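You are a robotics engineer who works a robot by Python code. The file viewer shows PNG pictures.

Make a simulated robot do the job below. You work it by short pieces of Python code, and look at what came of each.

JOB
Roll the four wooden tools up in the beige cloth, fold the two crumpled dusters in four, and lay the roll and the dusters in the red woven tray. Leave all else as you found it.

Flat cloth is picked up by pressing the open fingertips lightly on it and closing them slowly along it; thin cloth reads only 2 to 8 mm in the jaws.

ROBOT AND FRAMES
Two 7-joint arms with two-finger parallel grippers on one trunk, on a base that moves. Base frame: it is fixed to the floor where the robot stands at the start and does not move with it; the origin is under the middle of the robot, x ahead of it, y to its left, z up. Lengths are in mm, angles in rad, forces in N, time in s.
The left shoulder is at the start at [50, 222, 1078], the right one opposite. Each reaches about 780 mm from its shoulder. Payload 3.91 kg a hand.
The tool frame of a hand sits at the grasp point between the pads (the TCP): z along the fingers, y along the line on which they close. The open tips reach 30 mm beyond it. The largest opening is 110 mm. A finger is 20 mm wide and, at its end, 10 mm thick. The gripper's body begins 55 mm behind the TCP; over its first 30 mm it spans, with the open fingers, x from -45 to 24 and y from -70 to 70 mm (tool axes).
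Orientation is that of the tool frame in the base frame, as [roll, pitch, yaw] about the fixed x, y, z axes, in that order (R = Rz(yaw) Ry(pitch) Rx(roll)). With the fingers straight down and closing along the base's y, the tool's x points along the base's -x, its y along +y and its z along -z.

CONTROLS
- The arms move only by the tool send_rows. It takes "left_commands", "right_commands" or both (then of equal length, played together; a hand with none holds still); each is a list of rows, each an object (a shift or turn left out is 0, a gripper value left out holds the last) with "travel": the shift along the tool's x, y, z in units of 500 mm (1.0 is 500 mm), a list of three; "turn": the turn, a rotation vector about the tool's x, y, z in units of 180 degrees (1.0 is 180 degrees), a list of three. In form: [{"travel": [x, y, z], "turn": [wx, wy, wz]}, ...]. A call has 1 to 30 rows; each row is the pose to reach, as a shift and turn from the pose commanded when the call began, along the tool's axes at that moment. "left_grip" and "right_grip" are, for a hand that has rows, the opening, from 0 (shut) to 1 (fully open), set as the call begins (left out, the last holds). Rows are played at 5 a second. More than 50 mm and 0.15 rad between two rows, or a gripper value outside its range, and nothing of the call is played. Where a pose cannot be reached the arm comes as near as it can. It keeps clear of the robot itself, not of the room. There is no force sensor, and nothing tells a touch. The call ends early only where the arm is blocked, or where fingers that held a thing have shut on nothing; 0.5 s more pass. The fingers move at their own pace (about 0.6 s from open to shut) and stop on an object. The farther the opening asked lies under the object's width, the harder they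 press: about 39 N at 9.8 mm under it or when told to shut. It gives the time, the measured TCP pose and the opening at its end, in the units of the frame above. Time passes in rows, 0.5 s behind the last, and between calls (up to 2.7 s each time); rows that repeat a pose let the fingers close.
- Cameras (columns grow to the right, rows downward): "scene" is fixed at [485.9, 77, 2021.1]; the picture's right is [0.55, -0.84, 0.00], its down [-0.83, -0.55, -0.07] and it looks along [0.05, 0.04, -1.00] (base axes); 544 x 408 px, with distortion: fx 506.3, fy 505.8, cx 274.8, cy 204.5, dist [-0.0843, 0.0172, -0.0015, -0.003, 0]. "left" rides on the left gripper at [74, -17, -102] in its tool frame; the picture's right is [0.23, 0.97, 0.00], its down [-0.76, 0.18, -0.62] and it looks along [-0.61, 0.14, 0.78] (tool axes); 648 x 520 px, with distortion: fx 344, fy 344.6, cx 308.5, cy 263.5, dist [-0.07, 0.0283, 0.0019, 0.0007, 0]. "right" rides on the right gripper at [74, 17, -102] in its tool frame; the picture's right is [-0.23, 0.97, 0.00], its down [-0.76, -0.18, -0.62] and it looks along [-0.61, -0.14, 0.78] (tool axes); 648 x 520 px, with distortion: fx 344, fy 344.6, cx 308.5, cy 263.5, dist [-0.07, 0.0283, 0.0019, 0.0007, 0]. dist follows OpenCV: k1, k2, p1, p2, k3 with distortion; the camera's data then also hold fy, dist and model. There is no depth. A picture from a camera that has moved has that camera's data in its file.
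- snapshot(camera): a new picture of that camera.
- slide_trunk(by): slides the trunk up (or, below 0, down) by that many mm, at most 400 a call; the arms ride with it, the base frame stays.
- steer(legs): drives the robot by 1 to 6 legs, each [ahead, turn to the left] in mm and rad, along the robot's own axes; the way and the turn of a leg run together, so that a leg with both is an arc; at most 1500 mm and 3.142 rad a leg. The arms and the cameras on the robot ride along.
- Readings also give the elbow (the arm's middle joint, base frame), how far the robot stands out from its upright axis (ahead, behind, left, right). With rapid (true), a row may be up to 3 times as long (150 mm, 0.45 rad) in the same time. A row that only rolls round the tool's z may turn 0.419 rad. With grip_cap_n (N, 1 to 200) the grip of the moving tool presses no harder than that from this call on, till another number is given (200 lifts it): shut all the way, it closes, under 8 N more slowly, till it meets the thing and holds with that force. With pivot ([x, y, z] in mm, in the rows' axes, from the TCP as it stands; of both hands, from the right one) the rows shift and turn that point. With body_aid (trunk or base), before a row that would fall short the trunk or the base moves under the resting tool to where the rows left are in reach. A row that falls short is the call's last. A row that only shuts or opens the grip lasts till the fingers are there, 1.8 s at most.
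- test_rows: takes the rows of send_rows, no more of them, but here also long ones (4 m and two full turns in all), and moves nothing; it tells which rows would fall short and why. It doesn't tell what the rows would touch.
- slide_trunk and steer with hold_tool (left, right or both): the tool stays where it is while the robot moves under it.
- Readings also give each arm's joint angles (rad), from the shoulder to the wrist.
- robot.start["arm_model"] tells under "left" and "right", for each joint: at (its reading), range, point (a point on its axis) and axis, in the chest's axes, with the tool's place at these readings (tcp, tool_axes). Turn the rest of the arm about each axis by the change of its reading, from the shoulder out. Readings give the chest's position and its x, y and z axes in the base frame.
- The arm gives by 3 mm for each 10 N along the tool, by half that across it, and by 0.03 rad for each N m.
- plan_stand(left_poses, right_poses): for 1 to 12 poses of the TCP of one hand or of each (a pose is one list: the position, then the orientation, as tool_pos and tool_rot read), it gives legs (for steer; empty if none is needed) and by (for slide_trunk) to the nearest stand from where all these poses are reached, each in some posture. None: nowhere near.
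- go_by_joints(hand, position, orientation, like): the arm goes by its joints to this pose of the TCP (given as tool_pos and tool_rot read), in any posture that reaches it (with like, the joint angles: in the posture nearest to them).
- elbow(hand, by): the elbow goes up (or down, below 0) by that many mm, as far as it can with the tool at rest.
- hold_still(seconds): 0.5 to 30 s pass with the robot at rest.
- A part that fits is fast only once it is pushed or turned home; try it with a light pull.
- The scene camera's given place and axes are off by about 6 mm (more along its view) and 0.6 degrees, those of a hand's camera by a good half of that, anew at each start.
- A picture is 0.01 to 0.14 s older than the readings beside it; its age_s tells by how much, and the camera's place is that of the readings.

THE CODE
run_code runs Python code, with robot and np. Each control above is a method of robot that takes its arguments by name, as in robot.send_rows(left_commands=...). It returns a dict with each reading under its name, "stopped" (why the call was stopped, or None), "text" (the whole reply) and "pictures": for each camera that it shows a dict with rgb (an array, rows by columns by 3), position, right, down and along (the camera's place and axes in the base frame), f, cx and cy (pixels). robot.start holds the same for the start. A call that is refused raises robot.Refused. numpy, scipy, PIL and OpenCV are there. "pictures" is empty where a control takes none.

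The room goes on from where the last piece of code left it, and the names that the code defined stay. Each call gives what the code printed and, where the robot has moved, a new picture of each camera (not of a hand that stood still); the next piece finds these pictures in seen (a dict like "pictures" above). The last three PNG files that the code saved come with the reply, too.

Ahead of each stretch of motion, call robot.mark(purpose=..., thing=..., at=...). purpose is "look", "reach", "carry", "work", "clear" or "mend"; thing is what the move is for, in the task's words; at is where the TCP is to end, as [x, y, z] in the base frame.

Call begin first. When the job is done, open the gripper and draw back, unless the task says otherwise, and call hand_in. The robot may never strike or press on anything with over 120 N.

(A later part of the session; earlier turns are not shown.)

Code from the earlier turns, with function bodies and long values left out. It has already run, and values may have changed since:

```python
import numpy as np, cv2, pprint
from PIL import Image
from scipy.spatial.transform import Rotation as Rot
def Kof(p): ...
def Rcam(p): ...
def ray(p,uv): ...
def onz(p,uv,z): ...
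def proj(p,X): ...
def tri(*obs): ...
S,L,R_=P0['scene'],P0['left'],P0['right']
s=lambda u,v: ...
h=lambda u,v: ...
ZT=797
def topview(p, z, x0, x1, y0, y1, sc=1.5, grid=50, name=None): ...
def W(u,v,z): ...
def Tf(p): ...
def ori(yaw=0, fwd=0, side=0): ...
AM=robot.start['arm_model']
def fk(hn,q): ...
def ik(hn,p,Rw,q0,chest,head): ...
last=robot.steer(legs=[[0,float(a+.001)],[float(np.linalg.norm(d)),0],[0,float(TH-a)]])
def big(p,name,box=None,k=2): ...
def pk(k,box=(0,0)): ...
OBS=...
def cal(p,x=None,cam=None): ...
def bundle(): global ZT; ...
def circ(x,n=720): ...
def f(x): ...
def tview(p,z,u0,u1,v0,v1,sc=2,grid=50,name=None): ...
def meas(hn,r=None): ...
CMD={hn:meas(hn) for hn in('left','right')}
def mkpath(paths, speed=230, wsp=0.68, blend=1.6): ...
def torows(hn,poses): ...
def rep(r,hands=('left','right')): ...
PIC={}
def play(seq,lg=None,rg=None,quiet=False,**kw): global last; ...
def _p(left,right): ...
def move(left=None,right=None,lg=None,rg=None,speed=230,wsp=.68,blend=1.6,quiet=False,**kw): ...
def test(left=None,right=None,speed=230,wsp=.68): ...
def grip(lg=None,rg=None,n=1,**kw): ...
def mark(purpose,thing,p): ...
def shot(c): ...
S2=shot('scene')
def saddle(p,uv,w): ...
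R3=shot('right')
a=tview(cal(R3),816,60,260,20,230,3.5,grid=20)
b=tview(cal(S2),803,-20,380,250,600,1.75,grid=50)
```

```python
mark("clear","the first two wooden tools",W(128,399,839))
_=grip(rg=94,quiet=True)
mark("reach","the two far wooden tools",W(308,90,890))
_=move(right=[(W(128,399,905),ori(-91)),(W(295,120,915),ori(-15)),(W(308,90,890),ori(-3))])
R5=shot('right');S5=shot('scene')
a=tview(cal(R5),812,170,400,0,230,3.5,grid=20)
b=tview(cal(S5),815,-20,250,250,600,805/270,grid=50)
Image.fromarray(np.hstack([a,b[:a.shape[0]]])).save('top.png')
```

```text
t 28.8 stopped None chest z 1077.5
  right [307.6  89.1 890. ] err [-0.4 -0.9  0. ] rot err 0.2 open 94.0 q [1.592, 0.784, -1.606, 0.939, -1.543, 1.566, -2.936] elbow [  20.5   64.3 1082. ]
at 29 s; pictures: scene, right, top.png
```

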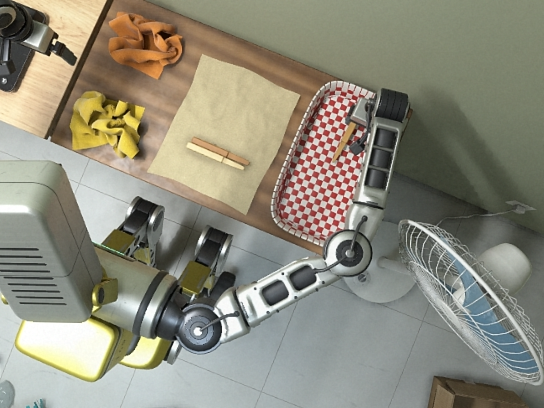

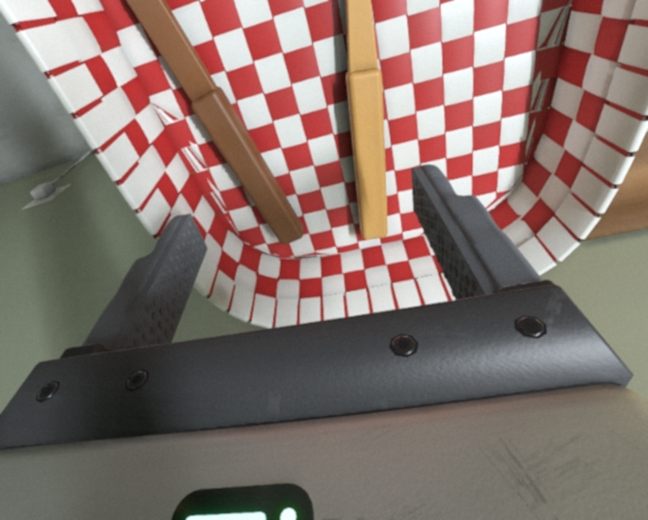

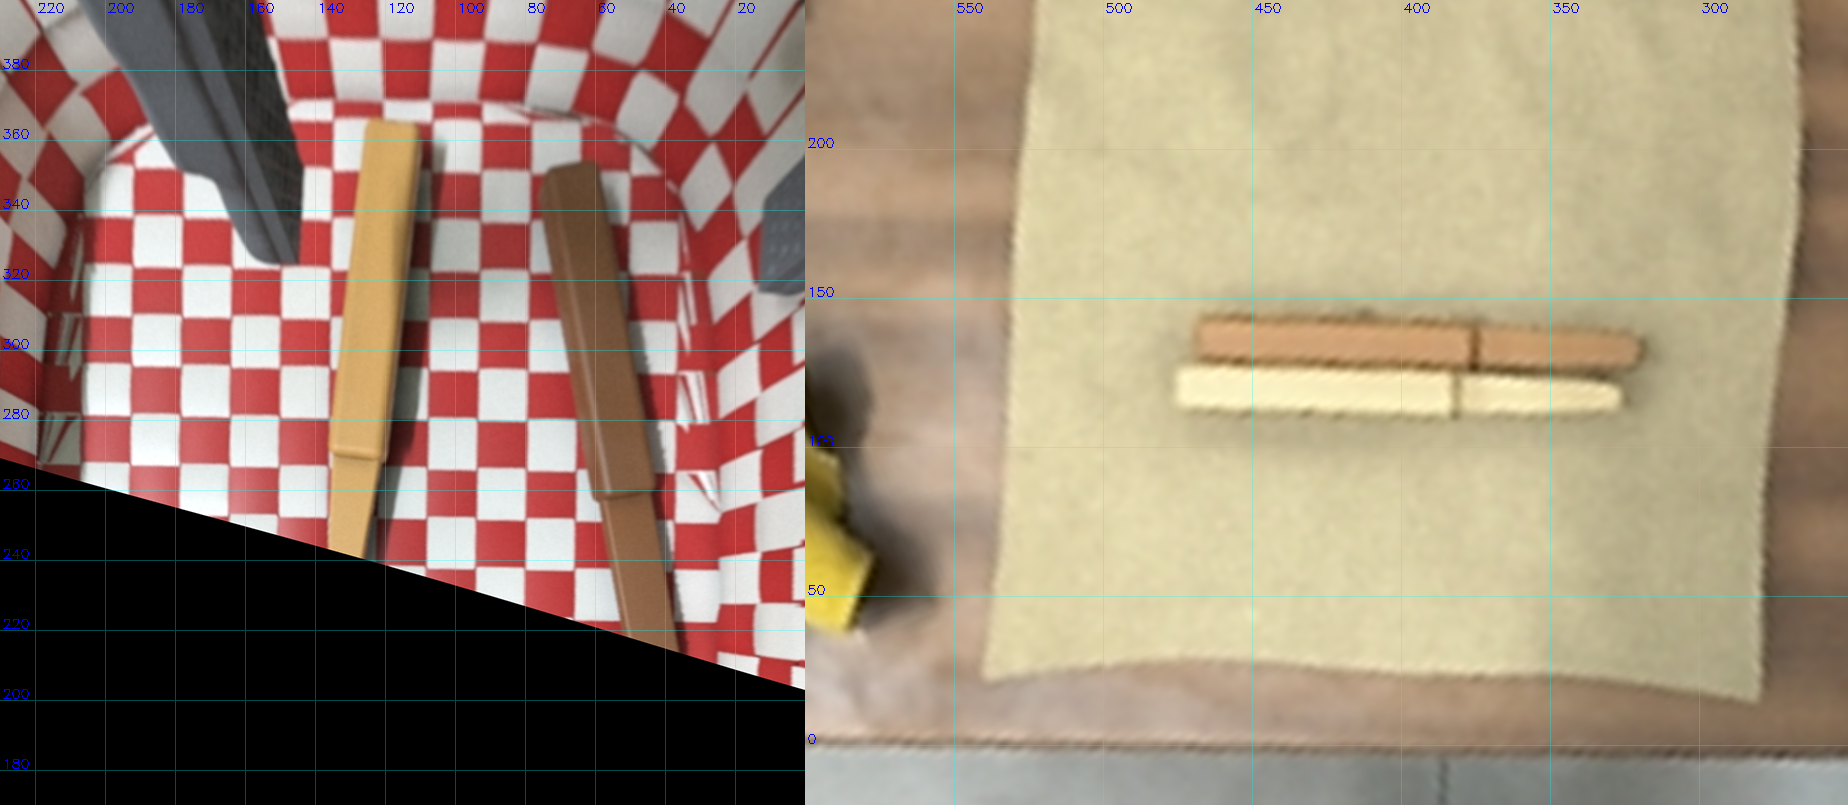

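```python
mark("reach","the two far wooden tools",W(308,93.5,839))
_=move(right=[(W(308,93.5,839),ori(-3))],speed=110)
_=grip(rg=0,grip_cap_n=9)
R6=shot('right')
a=tview(cal(R6),816,220,400,0,200,4,grid=20,name='top.png')
```

```text
t 29.9 stopped None chest z 1077.5
  right [307.7  93.4 838. ] err [-0.3 -0.1 -1. ] rot err 0.3 open 94.0 q [1.494, 0.77, -1.614, 0.93, -1.553, 1.463, -2.929] elbow [  22.1   67.  1059. ]
t 35.1 stopped None chest z 1077.5
  right [308.1  92.9 838.7] err [ 0.1 -0.6 -0.3] rot err 0.2 open 31.4 q [1.496, 0.768, -1.613, 0.927, -1.553, 1.464, -2.932] elbow [  22.1   67.  1060. ]
at 35 s; pictures: scene, right, top.png
```

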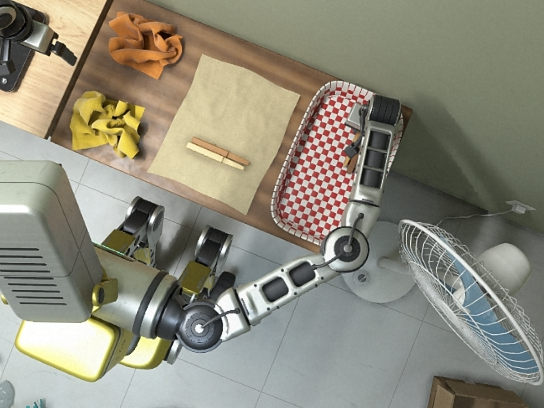

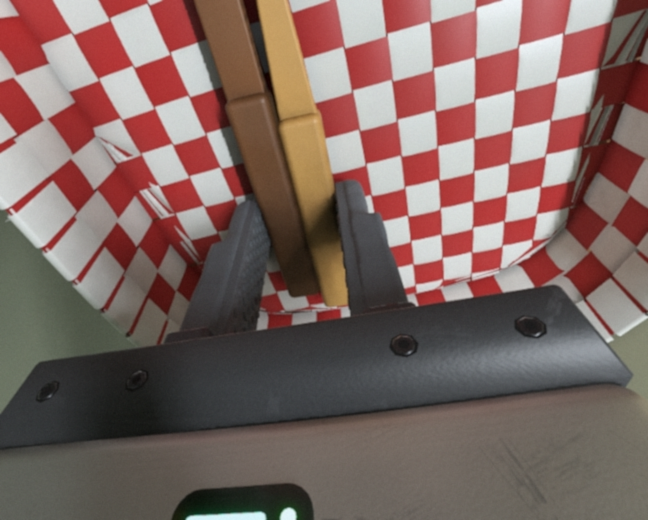

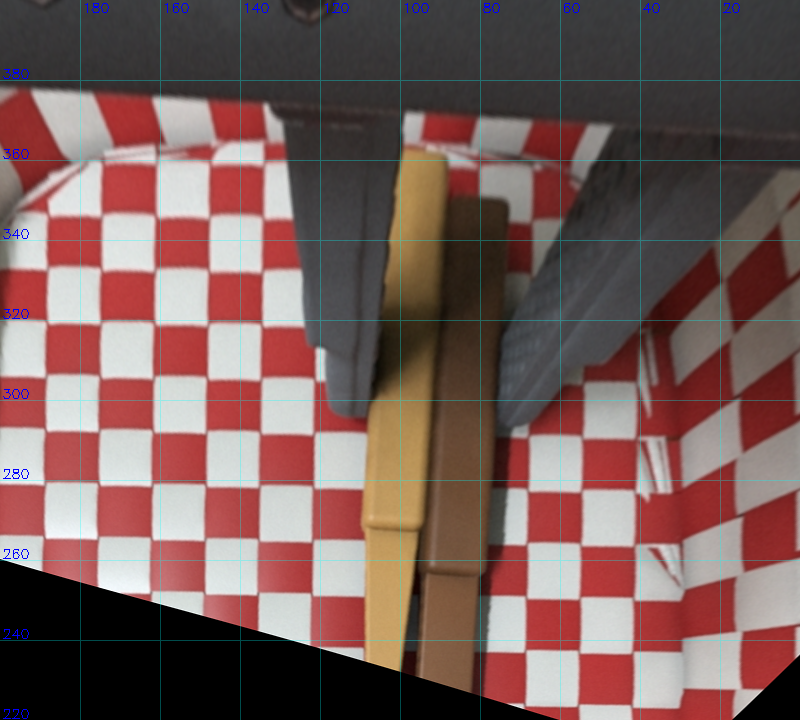

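```python
mark("carry","the other two wooden tools, onto the beige cloth",W(127.5,386,851))
_=move(right=[(W(303,95,905),ori(-5)),(W(128,386,912),ori(-91)),(W(127.5,386,872),ori(-91)),(W(127.5,386,851),ori(-91))],speed=[170,230,170,55],grip_cap_n=12)
R7=shot('right');big(R7,'r.png',(100,0,500,340),3)
```

```text
t 39.2 stopped None chest z 1078.8
  right [127.3 386.1 850.8] err [-0.2  0.1 -0.2] rot err 0.3 open 31.4 q [1.574, 0.593, -1.705, 1.972, -1.621, 1.449, -0.176] elbow [  53.7  109.8 1077. ]
at 39 s; pictures: scene, right, r.png
```

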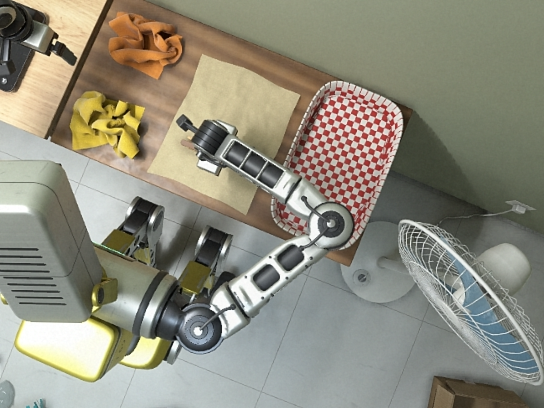

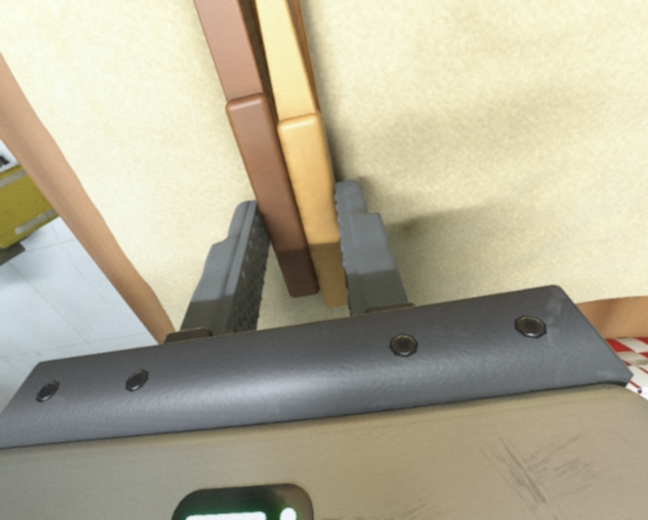

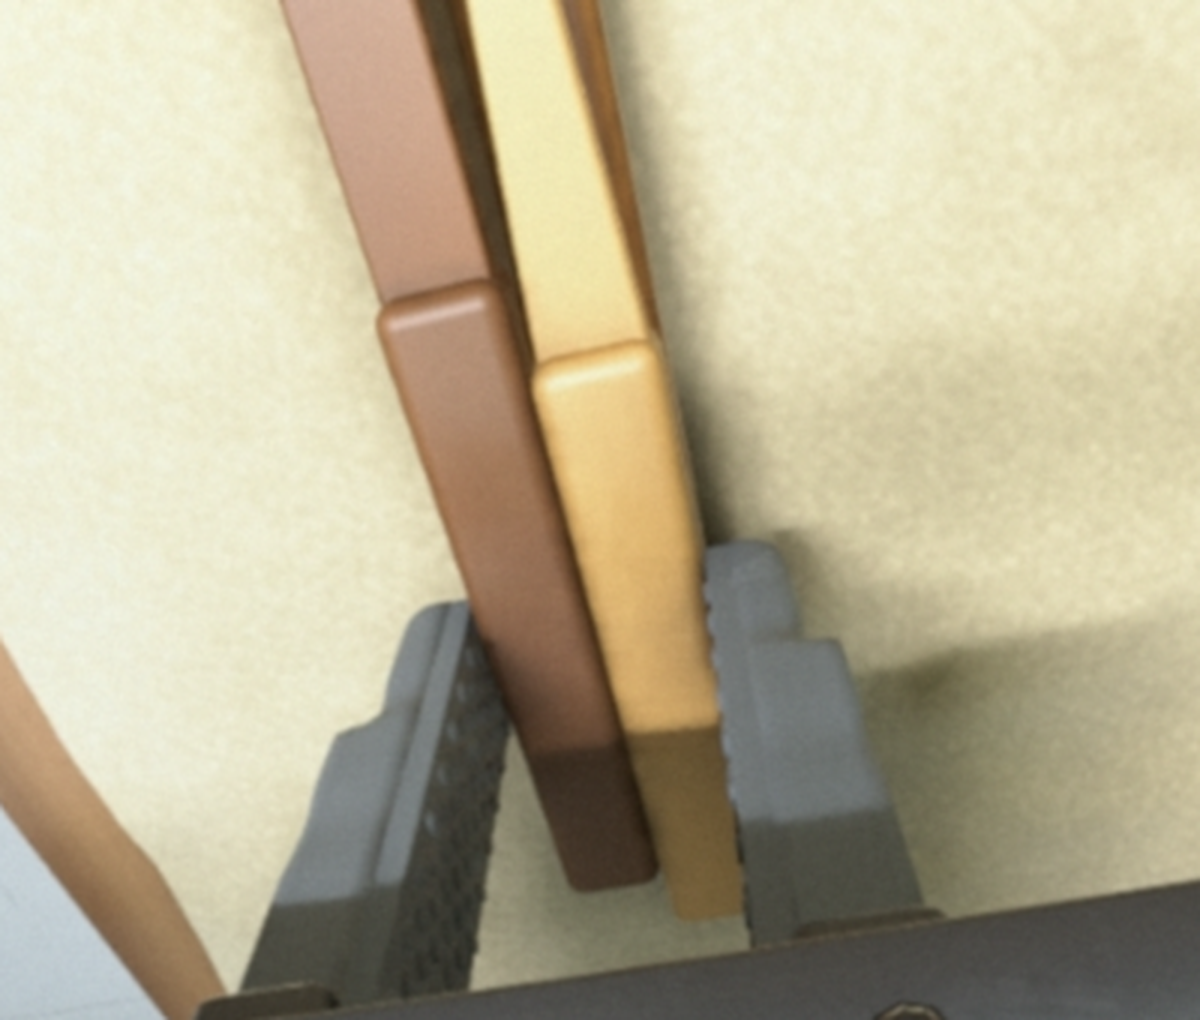

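```python
CH=np.array([177.4,305.8,1078.]);HD=.189
rng=np.random.default_rng(0)
def sols(hn,p,Rm,n=40,ch=None):
    rg=np.array(AM[hn]['range']);out=[]
    for i in range(n):
        q0=rng.uniform(rg[:,0],rg[:,1]);q,e,el=ik(hn,p,Rm,q0,CH if ch is None else ch,HD)
        if e<1: out.append((np.min(np.minimum(q-rg[:,0],rg[:,1]-q)),q,Tf(el)))
    return sorted(out,key=lambda t:-t[0])
for yw in(-91,0):
  print(yw)
  for m,q,el in sols('left',W(35,494,835),ori(yw),50)[:14]: print(round(m,2),np.round(q,2).tolist(),el)
test(left=[(W(100,600,960),ori(-50)),(W(35,500,900),ori(-91)),(W(35,500,840),ori(-91))])
```

```text
-91
0.36 [1.32, 0.32, -1.54, 2.11, 1.34, -1.65, 0.19] [  75.9  779.2 1006.2]
0.33 [2.13, 0.04, -2.24, 2.11, 1.84, -0.78, 0.17] [  55.5  701.  1225.2]
0.12 [1.07, 0.29, -1.32, 2.11, 1.19, -1.89, 0.12] [ 53.9 770.1 942.9]
0.1 [1.91, 0.18, -2.06, 2.11, -1.48, 1.05, -2.91] [  78.4  741.5 1167. ]
0.08 [1.45, 0.32, -1.66, 2.11, -1.73, 1.52, -2.92] [  82.9  778.2 1041.8]
0.08 [1.43, 0.32, -1.64, 2.11, -1.74, 1.54, -2.93] [  82.1  778.6 1036.7]
0.07 [1.41, 0.32, -1.62, 2.11, -1.75, 1.57, -2.93] [  81.   778.9 1030. ]
0.03 [2.52, -0.37, -2.52, 2.11, -0.31, 0.34, 2.55] [ -31.5  585.8 1290.5]
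0.03 [1.23, 0.31, -1.46, 2.11, -1.85, 1.74, -2.97] [ 69.2 777.5 982.7]
0.03 [0.97, 0.26, -1.24, 2.11, 1.13, -1.98, 0.08] [ 41.8 762.5 919.1]
0.03 [0.97, 0.26, -1.24, 2.11, 1.13, -1.98, 0.08] [ 41.8 762.5 919.1]
0.03 [0.97, 0.26, -1.24, 2.11, 1.13, -1.98, 0.08] [ 41.8 762.5 919.1]
0.03 [0.97, 0.26, -1.24, 2.11, 1.13, -1.98, 0.08] [ 41.8 762.5 919.1]
0.03 [2.52, -0.37, -2.52, 2.11, -0.3, 0.34, 2.55] [ -31.6  585.7 1290.5]
0
0.4 [1.84, 0.22, -2.0, 2.11, -1.52, 1.12, -1.31] [  82.1  750.4 1149.3]
0.4 [1.63, 0.29, -1.81, 2.11, -1.64, 1.35, -1.32] [  86.8  770.7 1089.4]
0.4 [1.78, 0.24, -1.95, 2.11, -1.56, 1.19, -1.31] [  84.7  757.7 1131.6]
0.4 [1.7, 0.27, -1.88, 2.11, 1.54, -1.27, 1.83] [  86.5  765.3 1109.7]
0.4 [1.69, 0.27, -1.87, 2.11, 1.54, -1.28, 1.83] [  86.5  765.8 1108. ]
0.4 [1.77, 0.25, -1.93, 2.11, 1.58, -1.21, 1.83] [  85.1  759.2 1127.8]
0.4 [1.91, 0.18, -2.06, 2.11, 1.66, -1.05, 1.82] [  78.2  741.3 1167.7]
0.4 [2.04, 0.1, -2.17, 2.11, 1.76, -0.89, 1.8] [  66.4  719.  1203.3]
0.36 [1.32, 0.32, -1.54, 2.11, 1.34, -1.65, 1.78] [  76.1  779.3 1007.3]
0.29 [2.17, 0.0, -2.27, 2.11, 1.89, -0.73, 1.74] [  48.6  690.5 1236.2]
0.27 [1.23, 0.31, -1.46, 2.11, 1.29, -1.74, 1.76] [ 69.4 777.7 983.3]
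0.09 [2.44, -0.27, -2.47, 2.11, -0.66, 0.4, -1.83] [  -9.5  612.3 1284.6]
0.05 [2.51, -0.35, -2.51, 2.11, -0.38, 0.34, -2.08] [ -27.5  590.6 1289.8]
0.03 [0.97, 0.26, -1.24, 2.11, 1.13, -1.98, 1.66] [ 41.8 762.6 919.1]
15 rows: left hand would fall short: row 10, 11, 12, 13, 14, 15 (row 10: joint 1, 2 at its end (1 is at the shoulder); short by 22.0 mm and 0.122 rad; another posture of the arm reaches the last pose; with body_aid the robot looks for a place from which the rows are in reach)
at 41 s; pictures: scene
```

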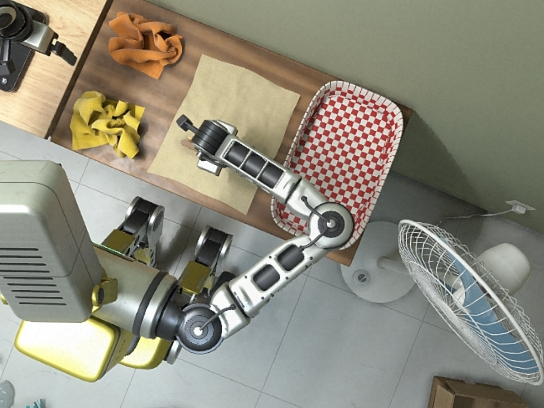

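```python
mark("clear","the other two wooden tools",W(127.5,386,851))
_=grip(rg=46,quiet=True)
mark("reach","the beige cloth's near edge",W(32,322,880))
_=move(right=[(W(127.5,386,895),ori(-91)),(W(32,322,880),ori(-90))],speed=[130,200])
q0=np.array(last['left_joint angles']);q1,e,el=ik('left',W(40,500,950),ori(-91),np.array([1.7,.3,-1.8,2.1,1.55,-1.4,.2]),CH,HD);print(q1.round(2).tolist(),e)
Rc=Rot.from_euler('z',HD).as_matrix()
for t in np.linspace(0,1,9):
    p,Rm,pp=fk('left',q0+(q1-q0)*t);print(Tf(Rc@p+CH),(Rm[:,2]*10),Tf(Rc@pp[3]+CH))
```

```text
t 43.5 stopped None chest z 1076.9
  right [ 31.5 321.4 880. ] err [-0.5 -0.6  0. ] rot err 0.3 open 46.4 q [1.653, 0.915, -1.688, 2.423, -1.578, 1.499, -0.061] elbow [  -7.3   36.  1091. ]
[1.84, 0.35, -1.59, 2.11, 1.83, -1.51, 0.16] 0.0005126603979192912
[ 179.5  792.7 1016. ] [  0.1   0.  -10. ] [ -77.7  922.  1238.6]
[ 144.4  869.2 1014.6] [ 0.7 -1.  -9.9] [-146.2  966.7 1208.2]
[118.1 888.1 981.8] [ 1.1 -2.7 -9.6] [-185.   994.1 1147.2]
[115.8 849.9 944.7] [ 1.  -4.6 -8.8] [-182.4 1002.1 1076.5]
[127.  768.8 928.8] [ 0.3 -6.  -8. ] [-139.8  990.1 1020. ]
[128.2 669.1 938.8] [-0.9 -6.3 -7.7] [-71.3 959.3 997.3]
[105.4 577.7 957.4] [-1.9 -5.4 -8.2] [   1.1  912.5 1016.7]
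[ 67.3 517.2 962.9] [-1.7 -3.1 -9.3] [  54.6  853.4 1073.9]
[ 40. 500. 950.] [  0.   0. -10.] [  72.9  786.5 1153.3]
at 44 s; pictures: scene, right
```

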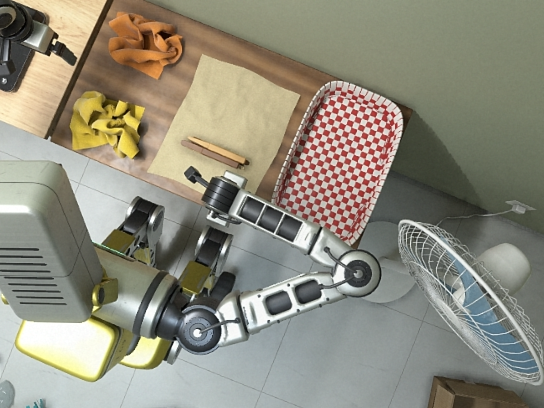

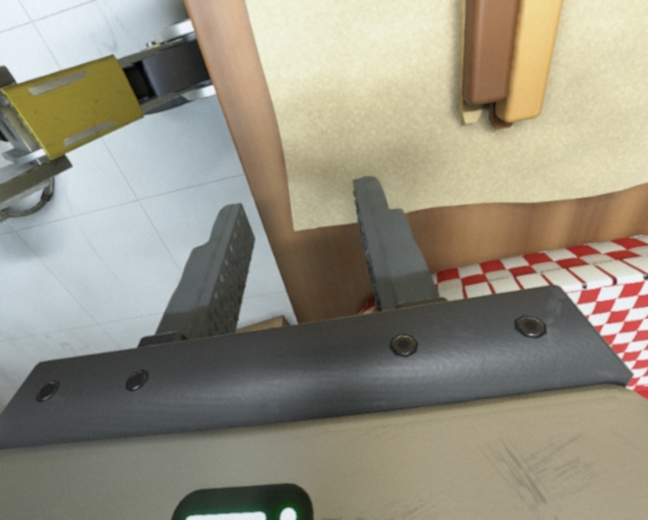

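```python
def joints(hn,p,Rm,like):
    global last
    last=robot.go_by_joints(hand=hn,position=[float(x) for x in p],orientation=Rot.from_matrix(Rm).as_euler('xyz').tolist(),like=[float(x) for x in like])
    rep(last,[hn]);CMD[hn]=meas(hn)
mark("reach","the beige cloth's near edge",W(40,505,980))
joints('left',W(40,505,980),ori(-91),[1.75,.33,-1.55,2.1,1.7,-1.6,.16])
print(Tf(CMD['left'][0]))
```

```text
t 48.5 stopped None chest z 1077.6
  left [ 40.  504.4 979.6] err [-139.2 -288.6  -35. ] rot err 90.6 open 110.0 q [1.77, 0.353, -1.421, 2.089, 1.843, -1.669, 0.18] elbow [  76.3  788.8 1137. ]
[ 40.  504.4 979.6]
at 49 s; pictures: scene, left
```

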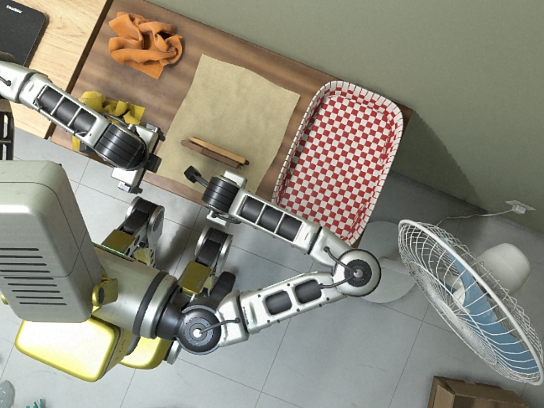

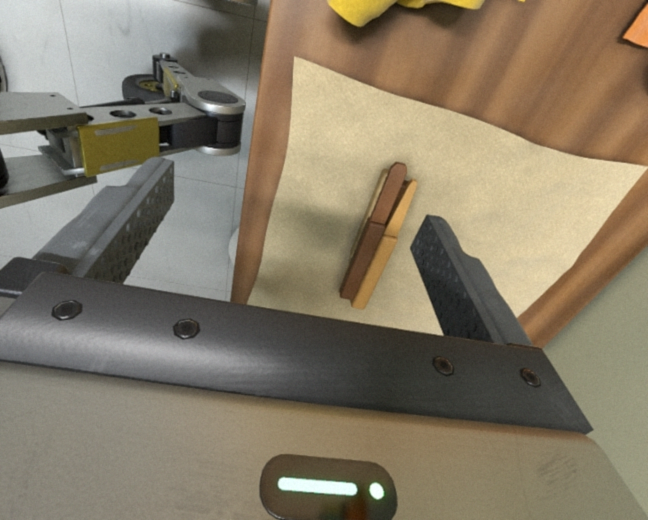

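```python
R8=shot('right');L2=shot('left');S8=shot('scene')
def crops(items,name,r=25,k=8):
    ims=[]
    for p,uv in items:
        x,y=int(round(uv[0])),int(round(uv[1]));im=Image.fromarray(p['rgb']).crop((x-r,y-r,x+r,y+r)).resize((2*r*k,2*r*k),Image.BICUBIC);a=np.array(im)
        cv2.drawMarker(a,(int((uv[0]-x+r+.5)*k),int((uv[1]-y+r+.5)*k)),(255,0,0),cv2.MARKER_CROSS,12,1);ims.append(a)
    Image.fromarray(np.hstack(ims)).save(name)
crops([(R8,(294,230.5)),(L2,(294.5,56.5)),(L2,(645,166)),(S2,(146.5,168)),(L,h(837,278))],'c.png',r=20)
OBS['NR'][1].append((R8,(294,230.5)));OBS['NL']=(1,[(L2,(294.5,56.5)),(S2,(146.5,168)),(L,h(837,278))]);OBS['FL'][1].append((L2,(645,166)))
XB=bundle()
```

```text
scene [-2.5  5.4 -3. ] [-0.49, 0.07, 0.33]
left [ 2.3  0.4 -0.6] [0.28, 0.11, -0.06]
right [ 2.6 -0.1  3. ] [0.05, 0.15, -0.3]
z 800.6014084181237 2.167766669893387 cost 59.34450896907499
NR [ 15.3 280.7 800.6] [[0.1, -0.1], [-0.7, -0.3], [0.3, -0.4], [0.4, -0.3]]
FR [339.8 268.2 801.4] [[0.6, -0.1], [0.7, -1.2]]
FL [343.6 532.3 799.9] [[-0.3, 0.5], [-0.1, -0.4], [0.1, 0.1], [0.8, 0.9]]
yA [  9.6 742.2 802. ] [[-1.3, -3.4], [-1.8, -2.7]]
yB [166.7 611.1 800.2] [[0.3, 0.3], [0.3, -0.1], [0.0, 0.2]]
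oA [242.7 607.4 805.1] [[0.1, 0.2], [0.1, 0.2], [0.1, 0.0]]
knob [ -33.7 -182.9   42.6] [[0.1, 0.1], [0.3, 0.1], [0.1, -0.1]]
pedal [ 74.6 443.3  39. ] [[0.1, 0.7], [0.3, -0.7]]
tile [-107.5   12.8    0.1] [[0.3, -0.4], [-0.2, -1.1]]
tabNR [ -5.7   2.3 799.6] [[-1.0, 0.7], [-0.1, 2.7]]
c146_155 [147.2 154.9 804.8] [[-0.4, 0.5], [-0.2, -0.3], [0.6, 0.3]]
c145_126 [147.3 124.5 800.7] [[0.6, -0.1], [-0.3, 0.0], [-0.4, -0.5]]
c189_140 [192.  138.9 800.4] [[0.3, 0.1], [-0.2, -0.1], [-0.2, -0.5]]
c188_111 [191.9 108.9 800.2] [[0.5, -0.0], [-0.2, 0.1], [-0.2, -0.5]]
c203_154 [206.8 153.8 801. ] [[0.2, -0.1], [0.0, -0.2], [-0.4, -0.6]]
c203_97 [205.1  97.5 804.8] [[-0.2, -0.9], [0.6, -0.1], [-0.9, 0.1]]
c232_154 [235.1 154.1 804.7] [[0.1, 0.3], [-0.4, 0.6], [0.8, 0.5]]
c232_96 [236.5  93.6 800.2] [[0.2, 0.1], [-0.1, -0.1], [-0.2, -0.5]]
c247_81 [248.7  82.2 805.1] [[-0.1, -1.0], [0.5, -0.1], [-1.3, 0.1]]
c217_81 [219.4  82.7 805.1] [[-0.2, -0.9], [0.5, -0.1], [-1.0, 0.1]]
c131_169 [132.7 169.7 804.7] [[-0.5, 0.6], [-0.1, -0.5], [0.7, 0.2]]
c218_168 [220.4 169.  805.2] [[-0.1, 0.2], [-0.3, 0.3], [0.6, 0.6]]
c146_184 [147.4 184.2 805.1] [[-0.5, 0.3], [0.2, -0.3], [0.6, 0.4]]
c189_183 [191.3 183.9 805.4] [[-0.3, 0.2], [-0.1, -0.1], [0.5, 0.6]]
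NL [ 23.6 544.4 800.3] [[0.2, 0.0], [0.5, 2.7], [1.1, 1.0]]
at 49 s; pictures: c.png
```

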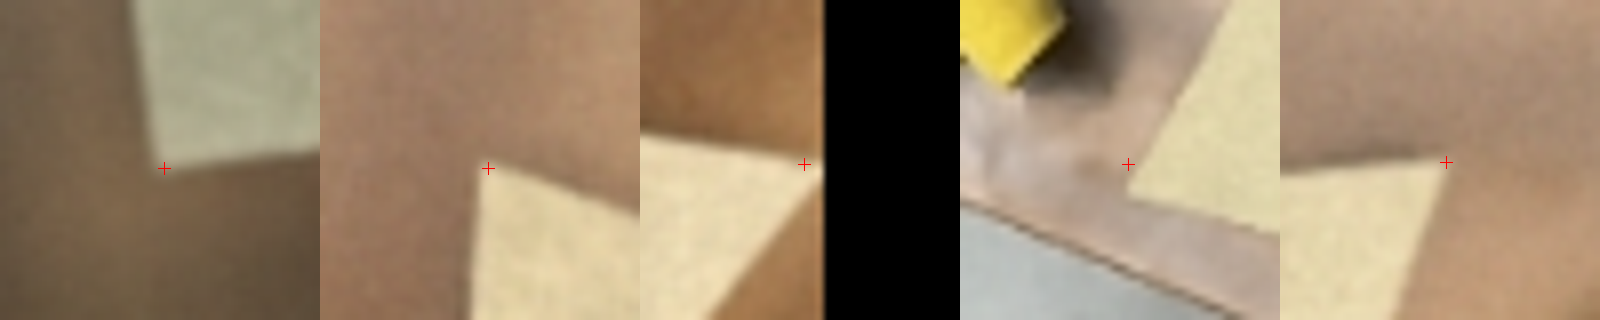

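```python
OBS['NR'][1][-1]=(R8,(293.2,231.2));OBS['NL']=(1,[(L2,(293.7,55.6)),(S2,(146,171.8)),(L,h(838,277))]);OBS['FL'][1][-1]=(L2,(648,166.3))
OBS.pop('yA');OBS.pop('tabNR')
XB=bundle()
a=tview(cal(R8),ZT+1,-20,180,240,440,4,grid=20);b=tview(cal(L2),ZT+1,-20,180,340,580,4,grid=20)
Image.fromarray(np.hstack([b,a])).save('top.png')
```

```text
scene [-2.8  5.2 -2.4] [-0.47, 0.15, 0.25]
left [ 1.5  0.9 -1. ] [0.18, 0.11, -0.0]
right [ 4.3 -0.4  3.4] [-0.07, -0.01, -0.31]
z 801.3972438399182 2.194105523735927 cost 24.20738672779276
NR [ 15.9 280.2 801.2] [[-0.2, 0.0], [-0.6, -0.3], [0.3, -0.1], [0.4, -0.2]]
FR [340.5 268.2 802. ] [[0.4, -0.2], [0.3, -0.9]]
FL [344.2 532.1 801.2] [[-0.5, 0.2], [-0.2, 0.4], [0.1, 0.5], [-0.3, 0.2]]
yB [167.3 610.6 800.9] [[0.0, 0.1], [0.0, -0.1], [-0.0, 0.1]]
oA [243.1 606.9 805.8] [[-0.2, 0.1], [-0.2, 0.4], [0.1, -0.2]]
knob [ -31.7 -185.9   37.6] [[0.1, 0.2], [0.3, 0.1], [0.1, 0.0]]
pedal [ 78.  443.2  32.2] [[0.1, 0.6], [0.2, -0.6]]
tile [-105.6   10.8    0.1] [[0.2, -0.4], [-0.3, -0.9]]
c146_155 [148.2 153.9 803.1] [[-0.3, 0.5], [-0.2, -0.1], [0.7, 0.4]]
c145_126 [148.3 123.5 799.3] [[0.6, -0.1], [-0.3, 0.2], [-0.4, -0.3]]
c189_140 [193.2 137.8 799. ] [[0.3, 0.0], [-0.2, 0.0], [-0.2, -0.4]]
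c188_111 [193.  107.9 799.1] [[0.5, -0.1], [-0.2, 0.3], [-0.2, -0.4]]
c203_154 [208.1 152.8 799.5] [[0.2, -0.2], [0.1, -0.1], [-0.4, -0.5]]
c203_97 [206.2  96.5 803.8] [[-0.1, -0.9], [0.6, 0.0], [-0.8, 0.2]]
c232_154 [236.5 153.1 803.3] [[0.1, 0.3], [-0.3, 0.6], [0.7, 0.5]]
c232_96 [237.6  92.6 799.3] [[0.3, -0.0], [-0.1, 0.0], [-0.2, -0.5]]
c247_81 [249.8  81.2 804.3] [[0.0, -1.1], [0.5, 0.0], [-1.3, 0.0]]
c217_81 [220.5  81.7 804.3] [[-0.1, -1.0], [0.5, 0.0], [-1.0, 0.2]]
c131_169 [133.6 168.7 802.9] [[-0.4, 0.6], [-0.1, -0.4], [0.7, 0.3]]
c218_168 [221.7 168.  803.7] [[-0.1, 0.2], [-0.2, 0.3], [0.5, 0.6]]
c146_184 [148.5 183.4 803.3] [[-0.5, 0.3], [0.1, -0.2], [0.6, 0.5]]
c189_183 [192.6 183.  803.7] [[-0.3, 0.2], [-0.1, -0.1], [0.5, 0.7]]
NL [ 22.4 543.8 801.2] [[-0.1, 0.5], [0.3, -0.5], [1.0, -0.6]]
at 49 s; pictures: top.png
```

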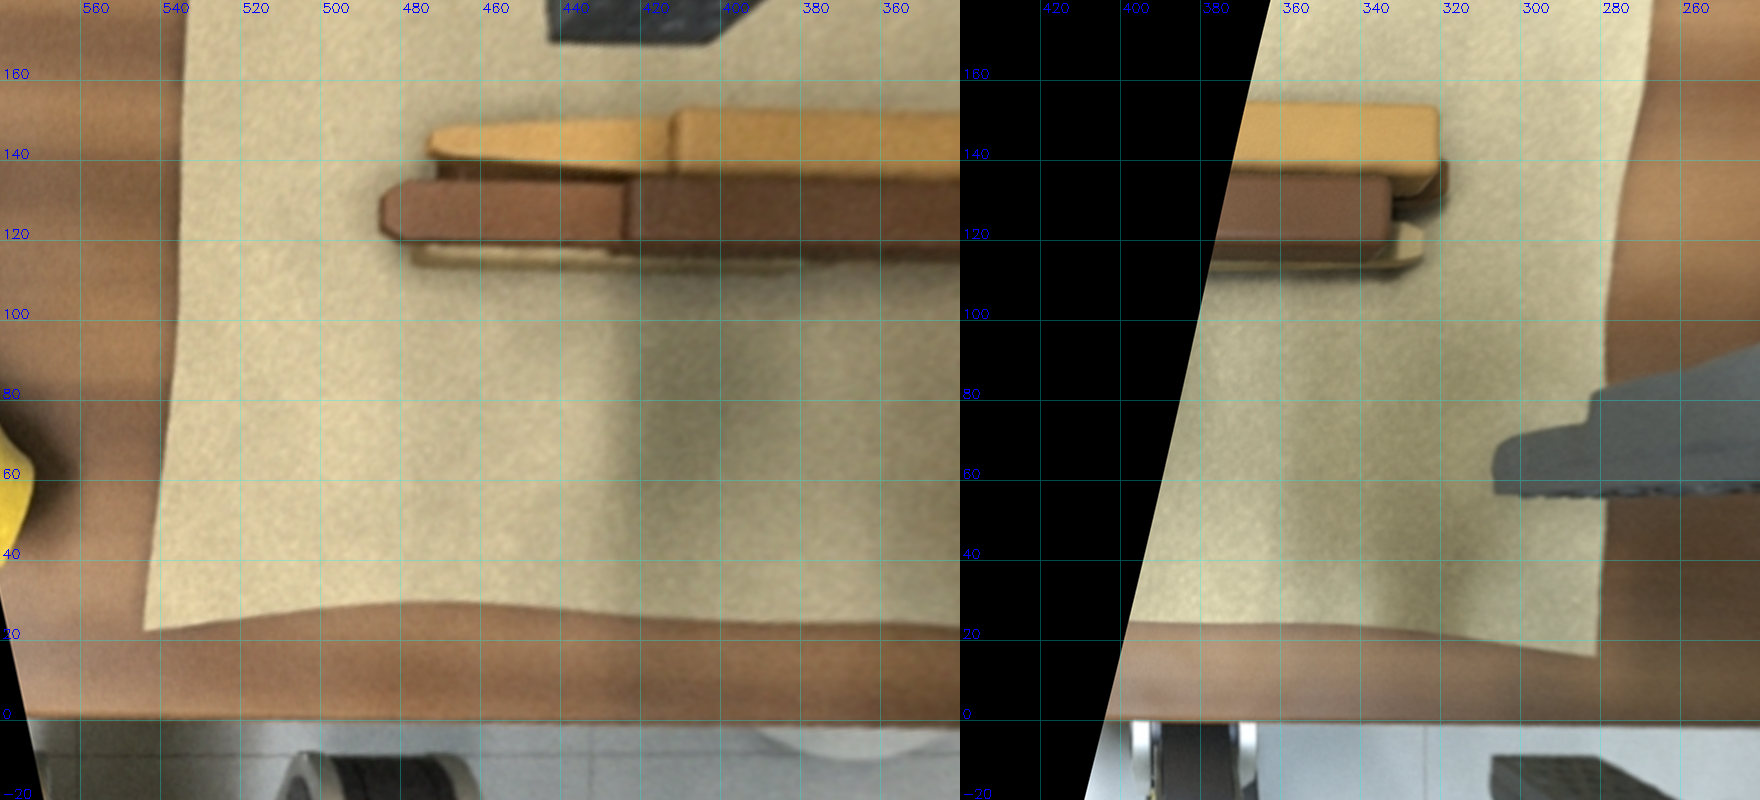

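```python
mark("reach","the beige cloth's near edge",W(42,320,830))
_=move(left=[(W(48,499,880),ori(-90)),(W(48,499,845),ori(-90)),(W(48,499,830),ori(-90))],right=[(W(40,320,865),ori(-90)),(W(42,320,845),ori(-90)),(W(42,320,830),ori(-90))],lg=30,rg=30,speed=[200,130,40])
```

```text
t 51.0 stopped None chest z 1075.7
  left [ 47.9 499.  831.3] err [-0.1  0.   1.3] rot err 0.3 open 29.9 q [1.51, 0.339, -1.71, 2.087, 1.44, -1.457, 0.187] elbow [  82.6  784.5 1055. ]
  right [ 42.  320.4 831.1] err [-0.   0.4  1.1] rot err 0.3 open 30.4 q [1.566, 0.895, -1.798, 2.361, -1.738, 1.414, -0.087] elbow [  -3.6   39.4 1070. ]
at 51 s; pictures: scene, right, left
```

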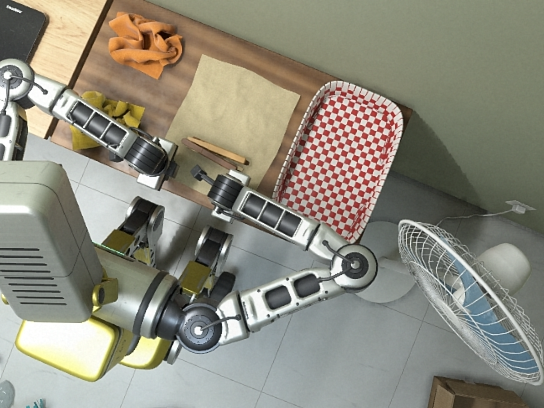

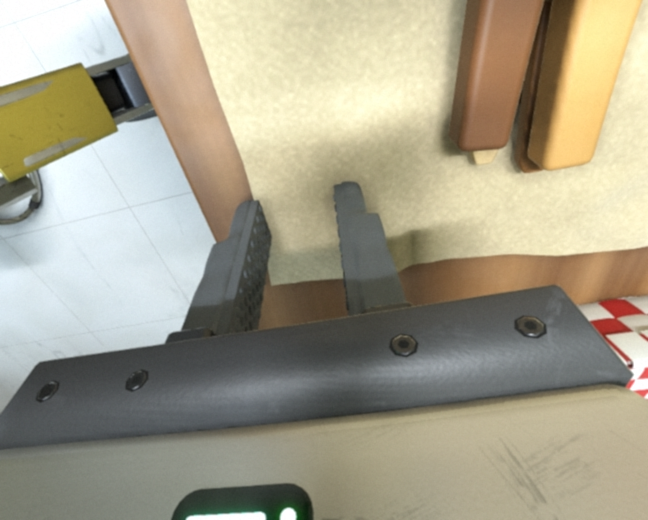

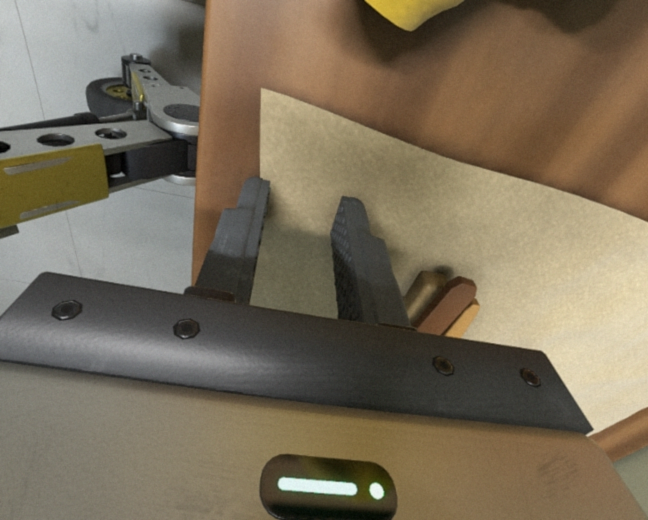

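```python
ZC=831.2
mark("reach","the beige cloth's near edge (pinch)",W(42,320,830))
_=grip(lg=0,rg=0,grip_cap_n=7)
def both(name='b.png',box=(130,60,500,340),k=2):
    a=[np.array(Image.fromarray(shot(c)['rgb']).crop(box).resize(((box[2]-box[0])*k,(box[3]-box[1])*k),Image.LANCZOS)) for c in('left','right')]
    Image.fromarray(np.hstack(a)).save(name)
both()
```

```text
t 53.2 stopped None chest z 1075.6
  left [ 47.6 498.4 831.3] err [-0.4 -0.6  1.3] rot err 0.3 open 6.2 q [1.51, 0.335, -1.71, 2.087, 1.438, -1.459, 0.192] elbow [  83.4  783.3 1055. ]
  right [ 42.2 320.5 831.2] err [0.2 0.5 1.2] rot err 0.3 open 1.9 q [1.564, 0.901, -1.796, 2.363, -1.74, 1.408, -0.091] elbow [  -4.8   38.6 1070. ]
at 53 s; pictures: scene, right, left, b.png
```

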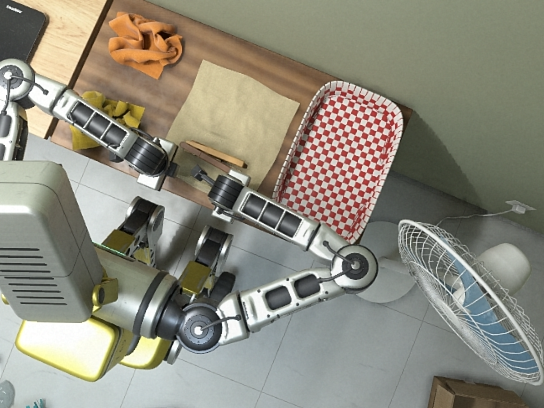

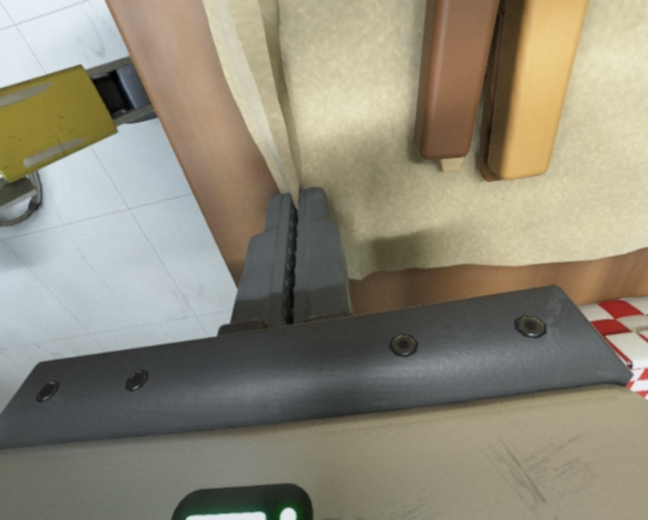

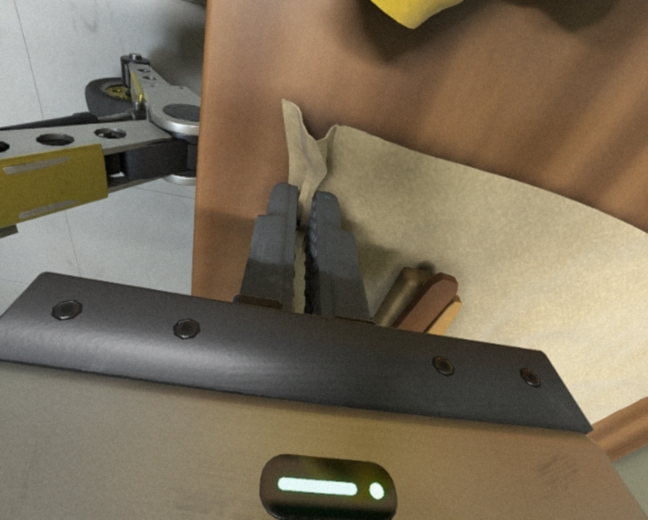

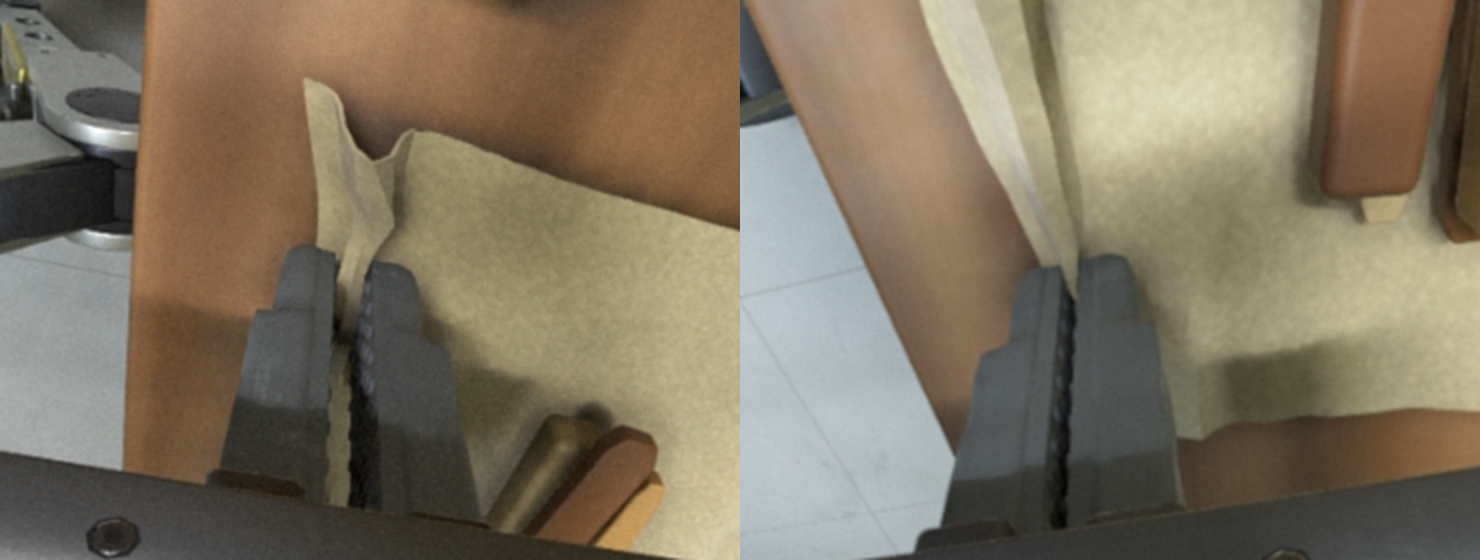

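```python
a=tview(cal(PIC['right']),826,20,180,280,420,4,grid=20);b=tview(cal(shot('scene')),826,20,180,280,560,4,grid=20)
Image.fromarray(np.hstack([b,a])).save('top.png')
def tip(u,v,z,Rm): return (W(u,v,z)-30*Rm[:,2],Rm)
def arc(B,v): return [tip(B+du,v,z,ori(-90,f)) for du,z,f in [(-46,822,0),(-30,841,-6),(-8,851,-15),(12,848,-24),(25,839,-31),(30,834,-35)]]
_=test(left=arc(101,499),right=arc(98,320),speed=90)
```

```text
9 rows: every row is in reach
at 54 s; pictures: scene, top.png
```

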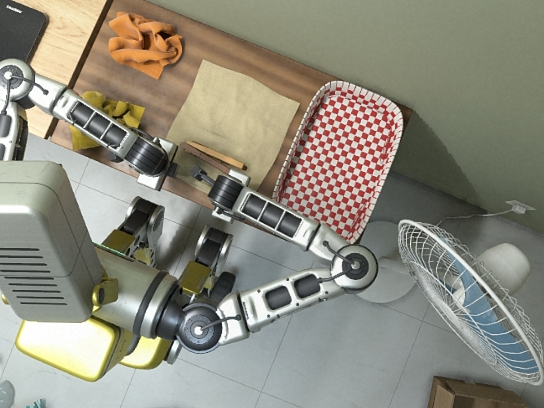

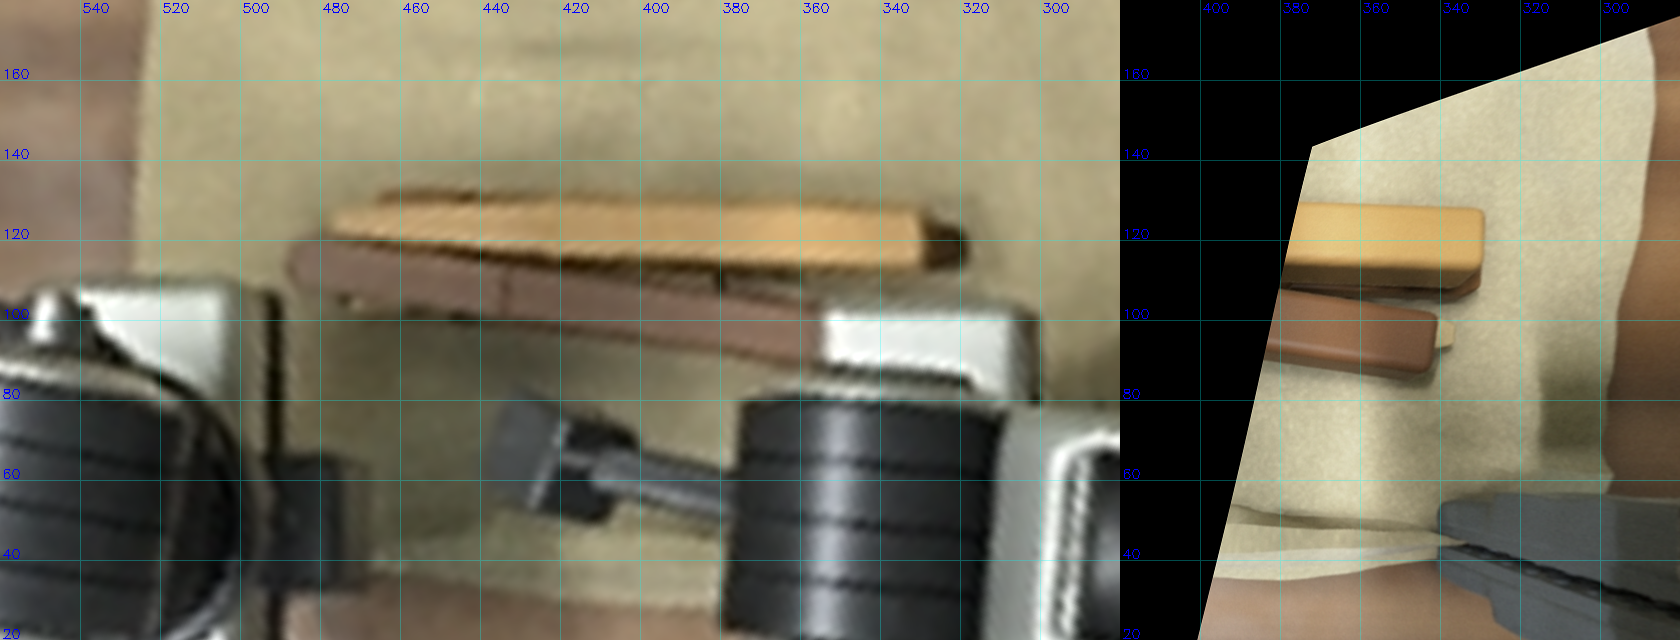

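```python
mark("work","the beige cloth (turn its edge over the tools)",arc(97,320)[-1][0])
_=move(left=arc(102,499),right=arc(97,320),speed=90,grip_cap_n=25)
both(box=(100,0,560,340))
```

```text
t 55.8 stopped None chest z 1074.9
  left [148.4 499.1 859.2] err [-0.8  0.1  0.6] rot err 0.6 open 2.0 q [1.442, 0.168, -1.574, 1.18, 1.998, -1.813, -0.508] elbow [  90.3  734.2 1037. ]
  right [144.2 320.6 859. ] err [0.  0.6 0.4] rot err 0.3 open 2.0 q [1.525, 0.574, -1.703, 1.445, -1.115, 1.805, -0.675] elbow [  55.6  114.6 1061. ]
at 56 s; pictures: scene, right, left, b.png
```

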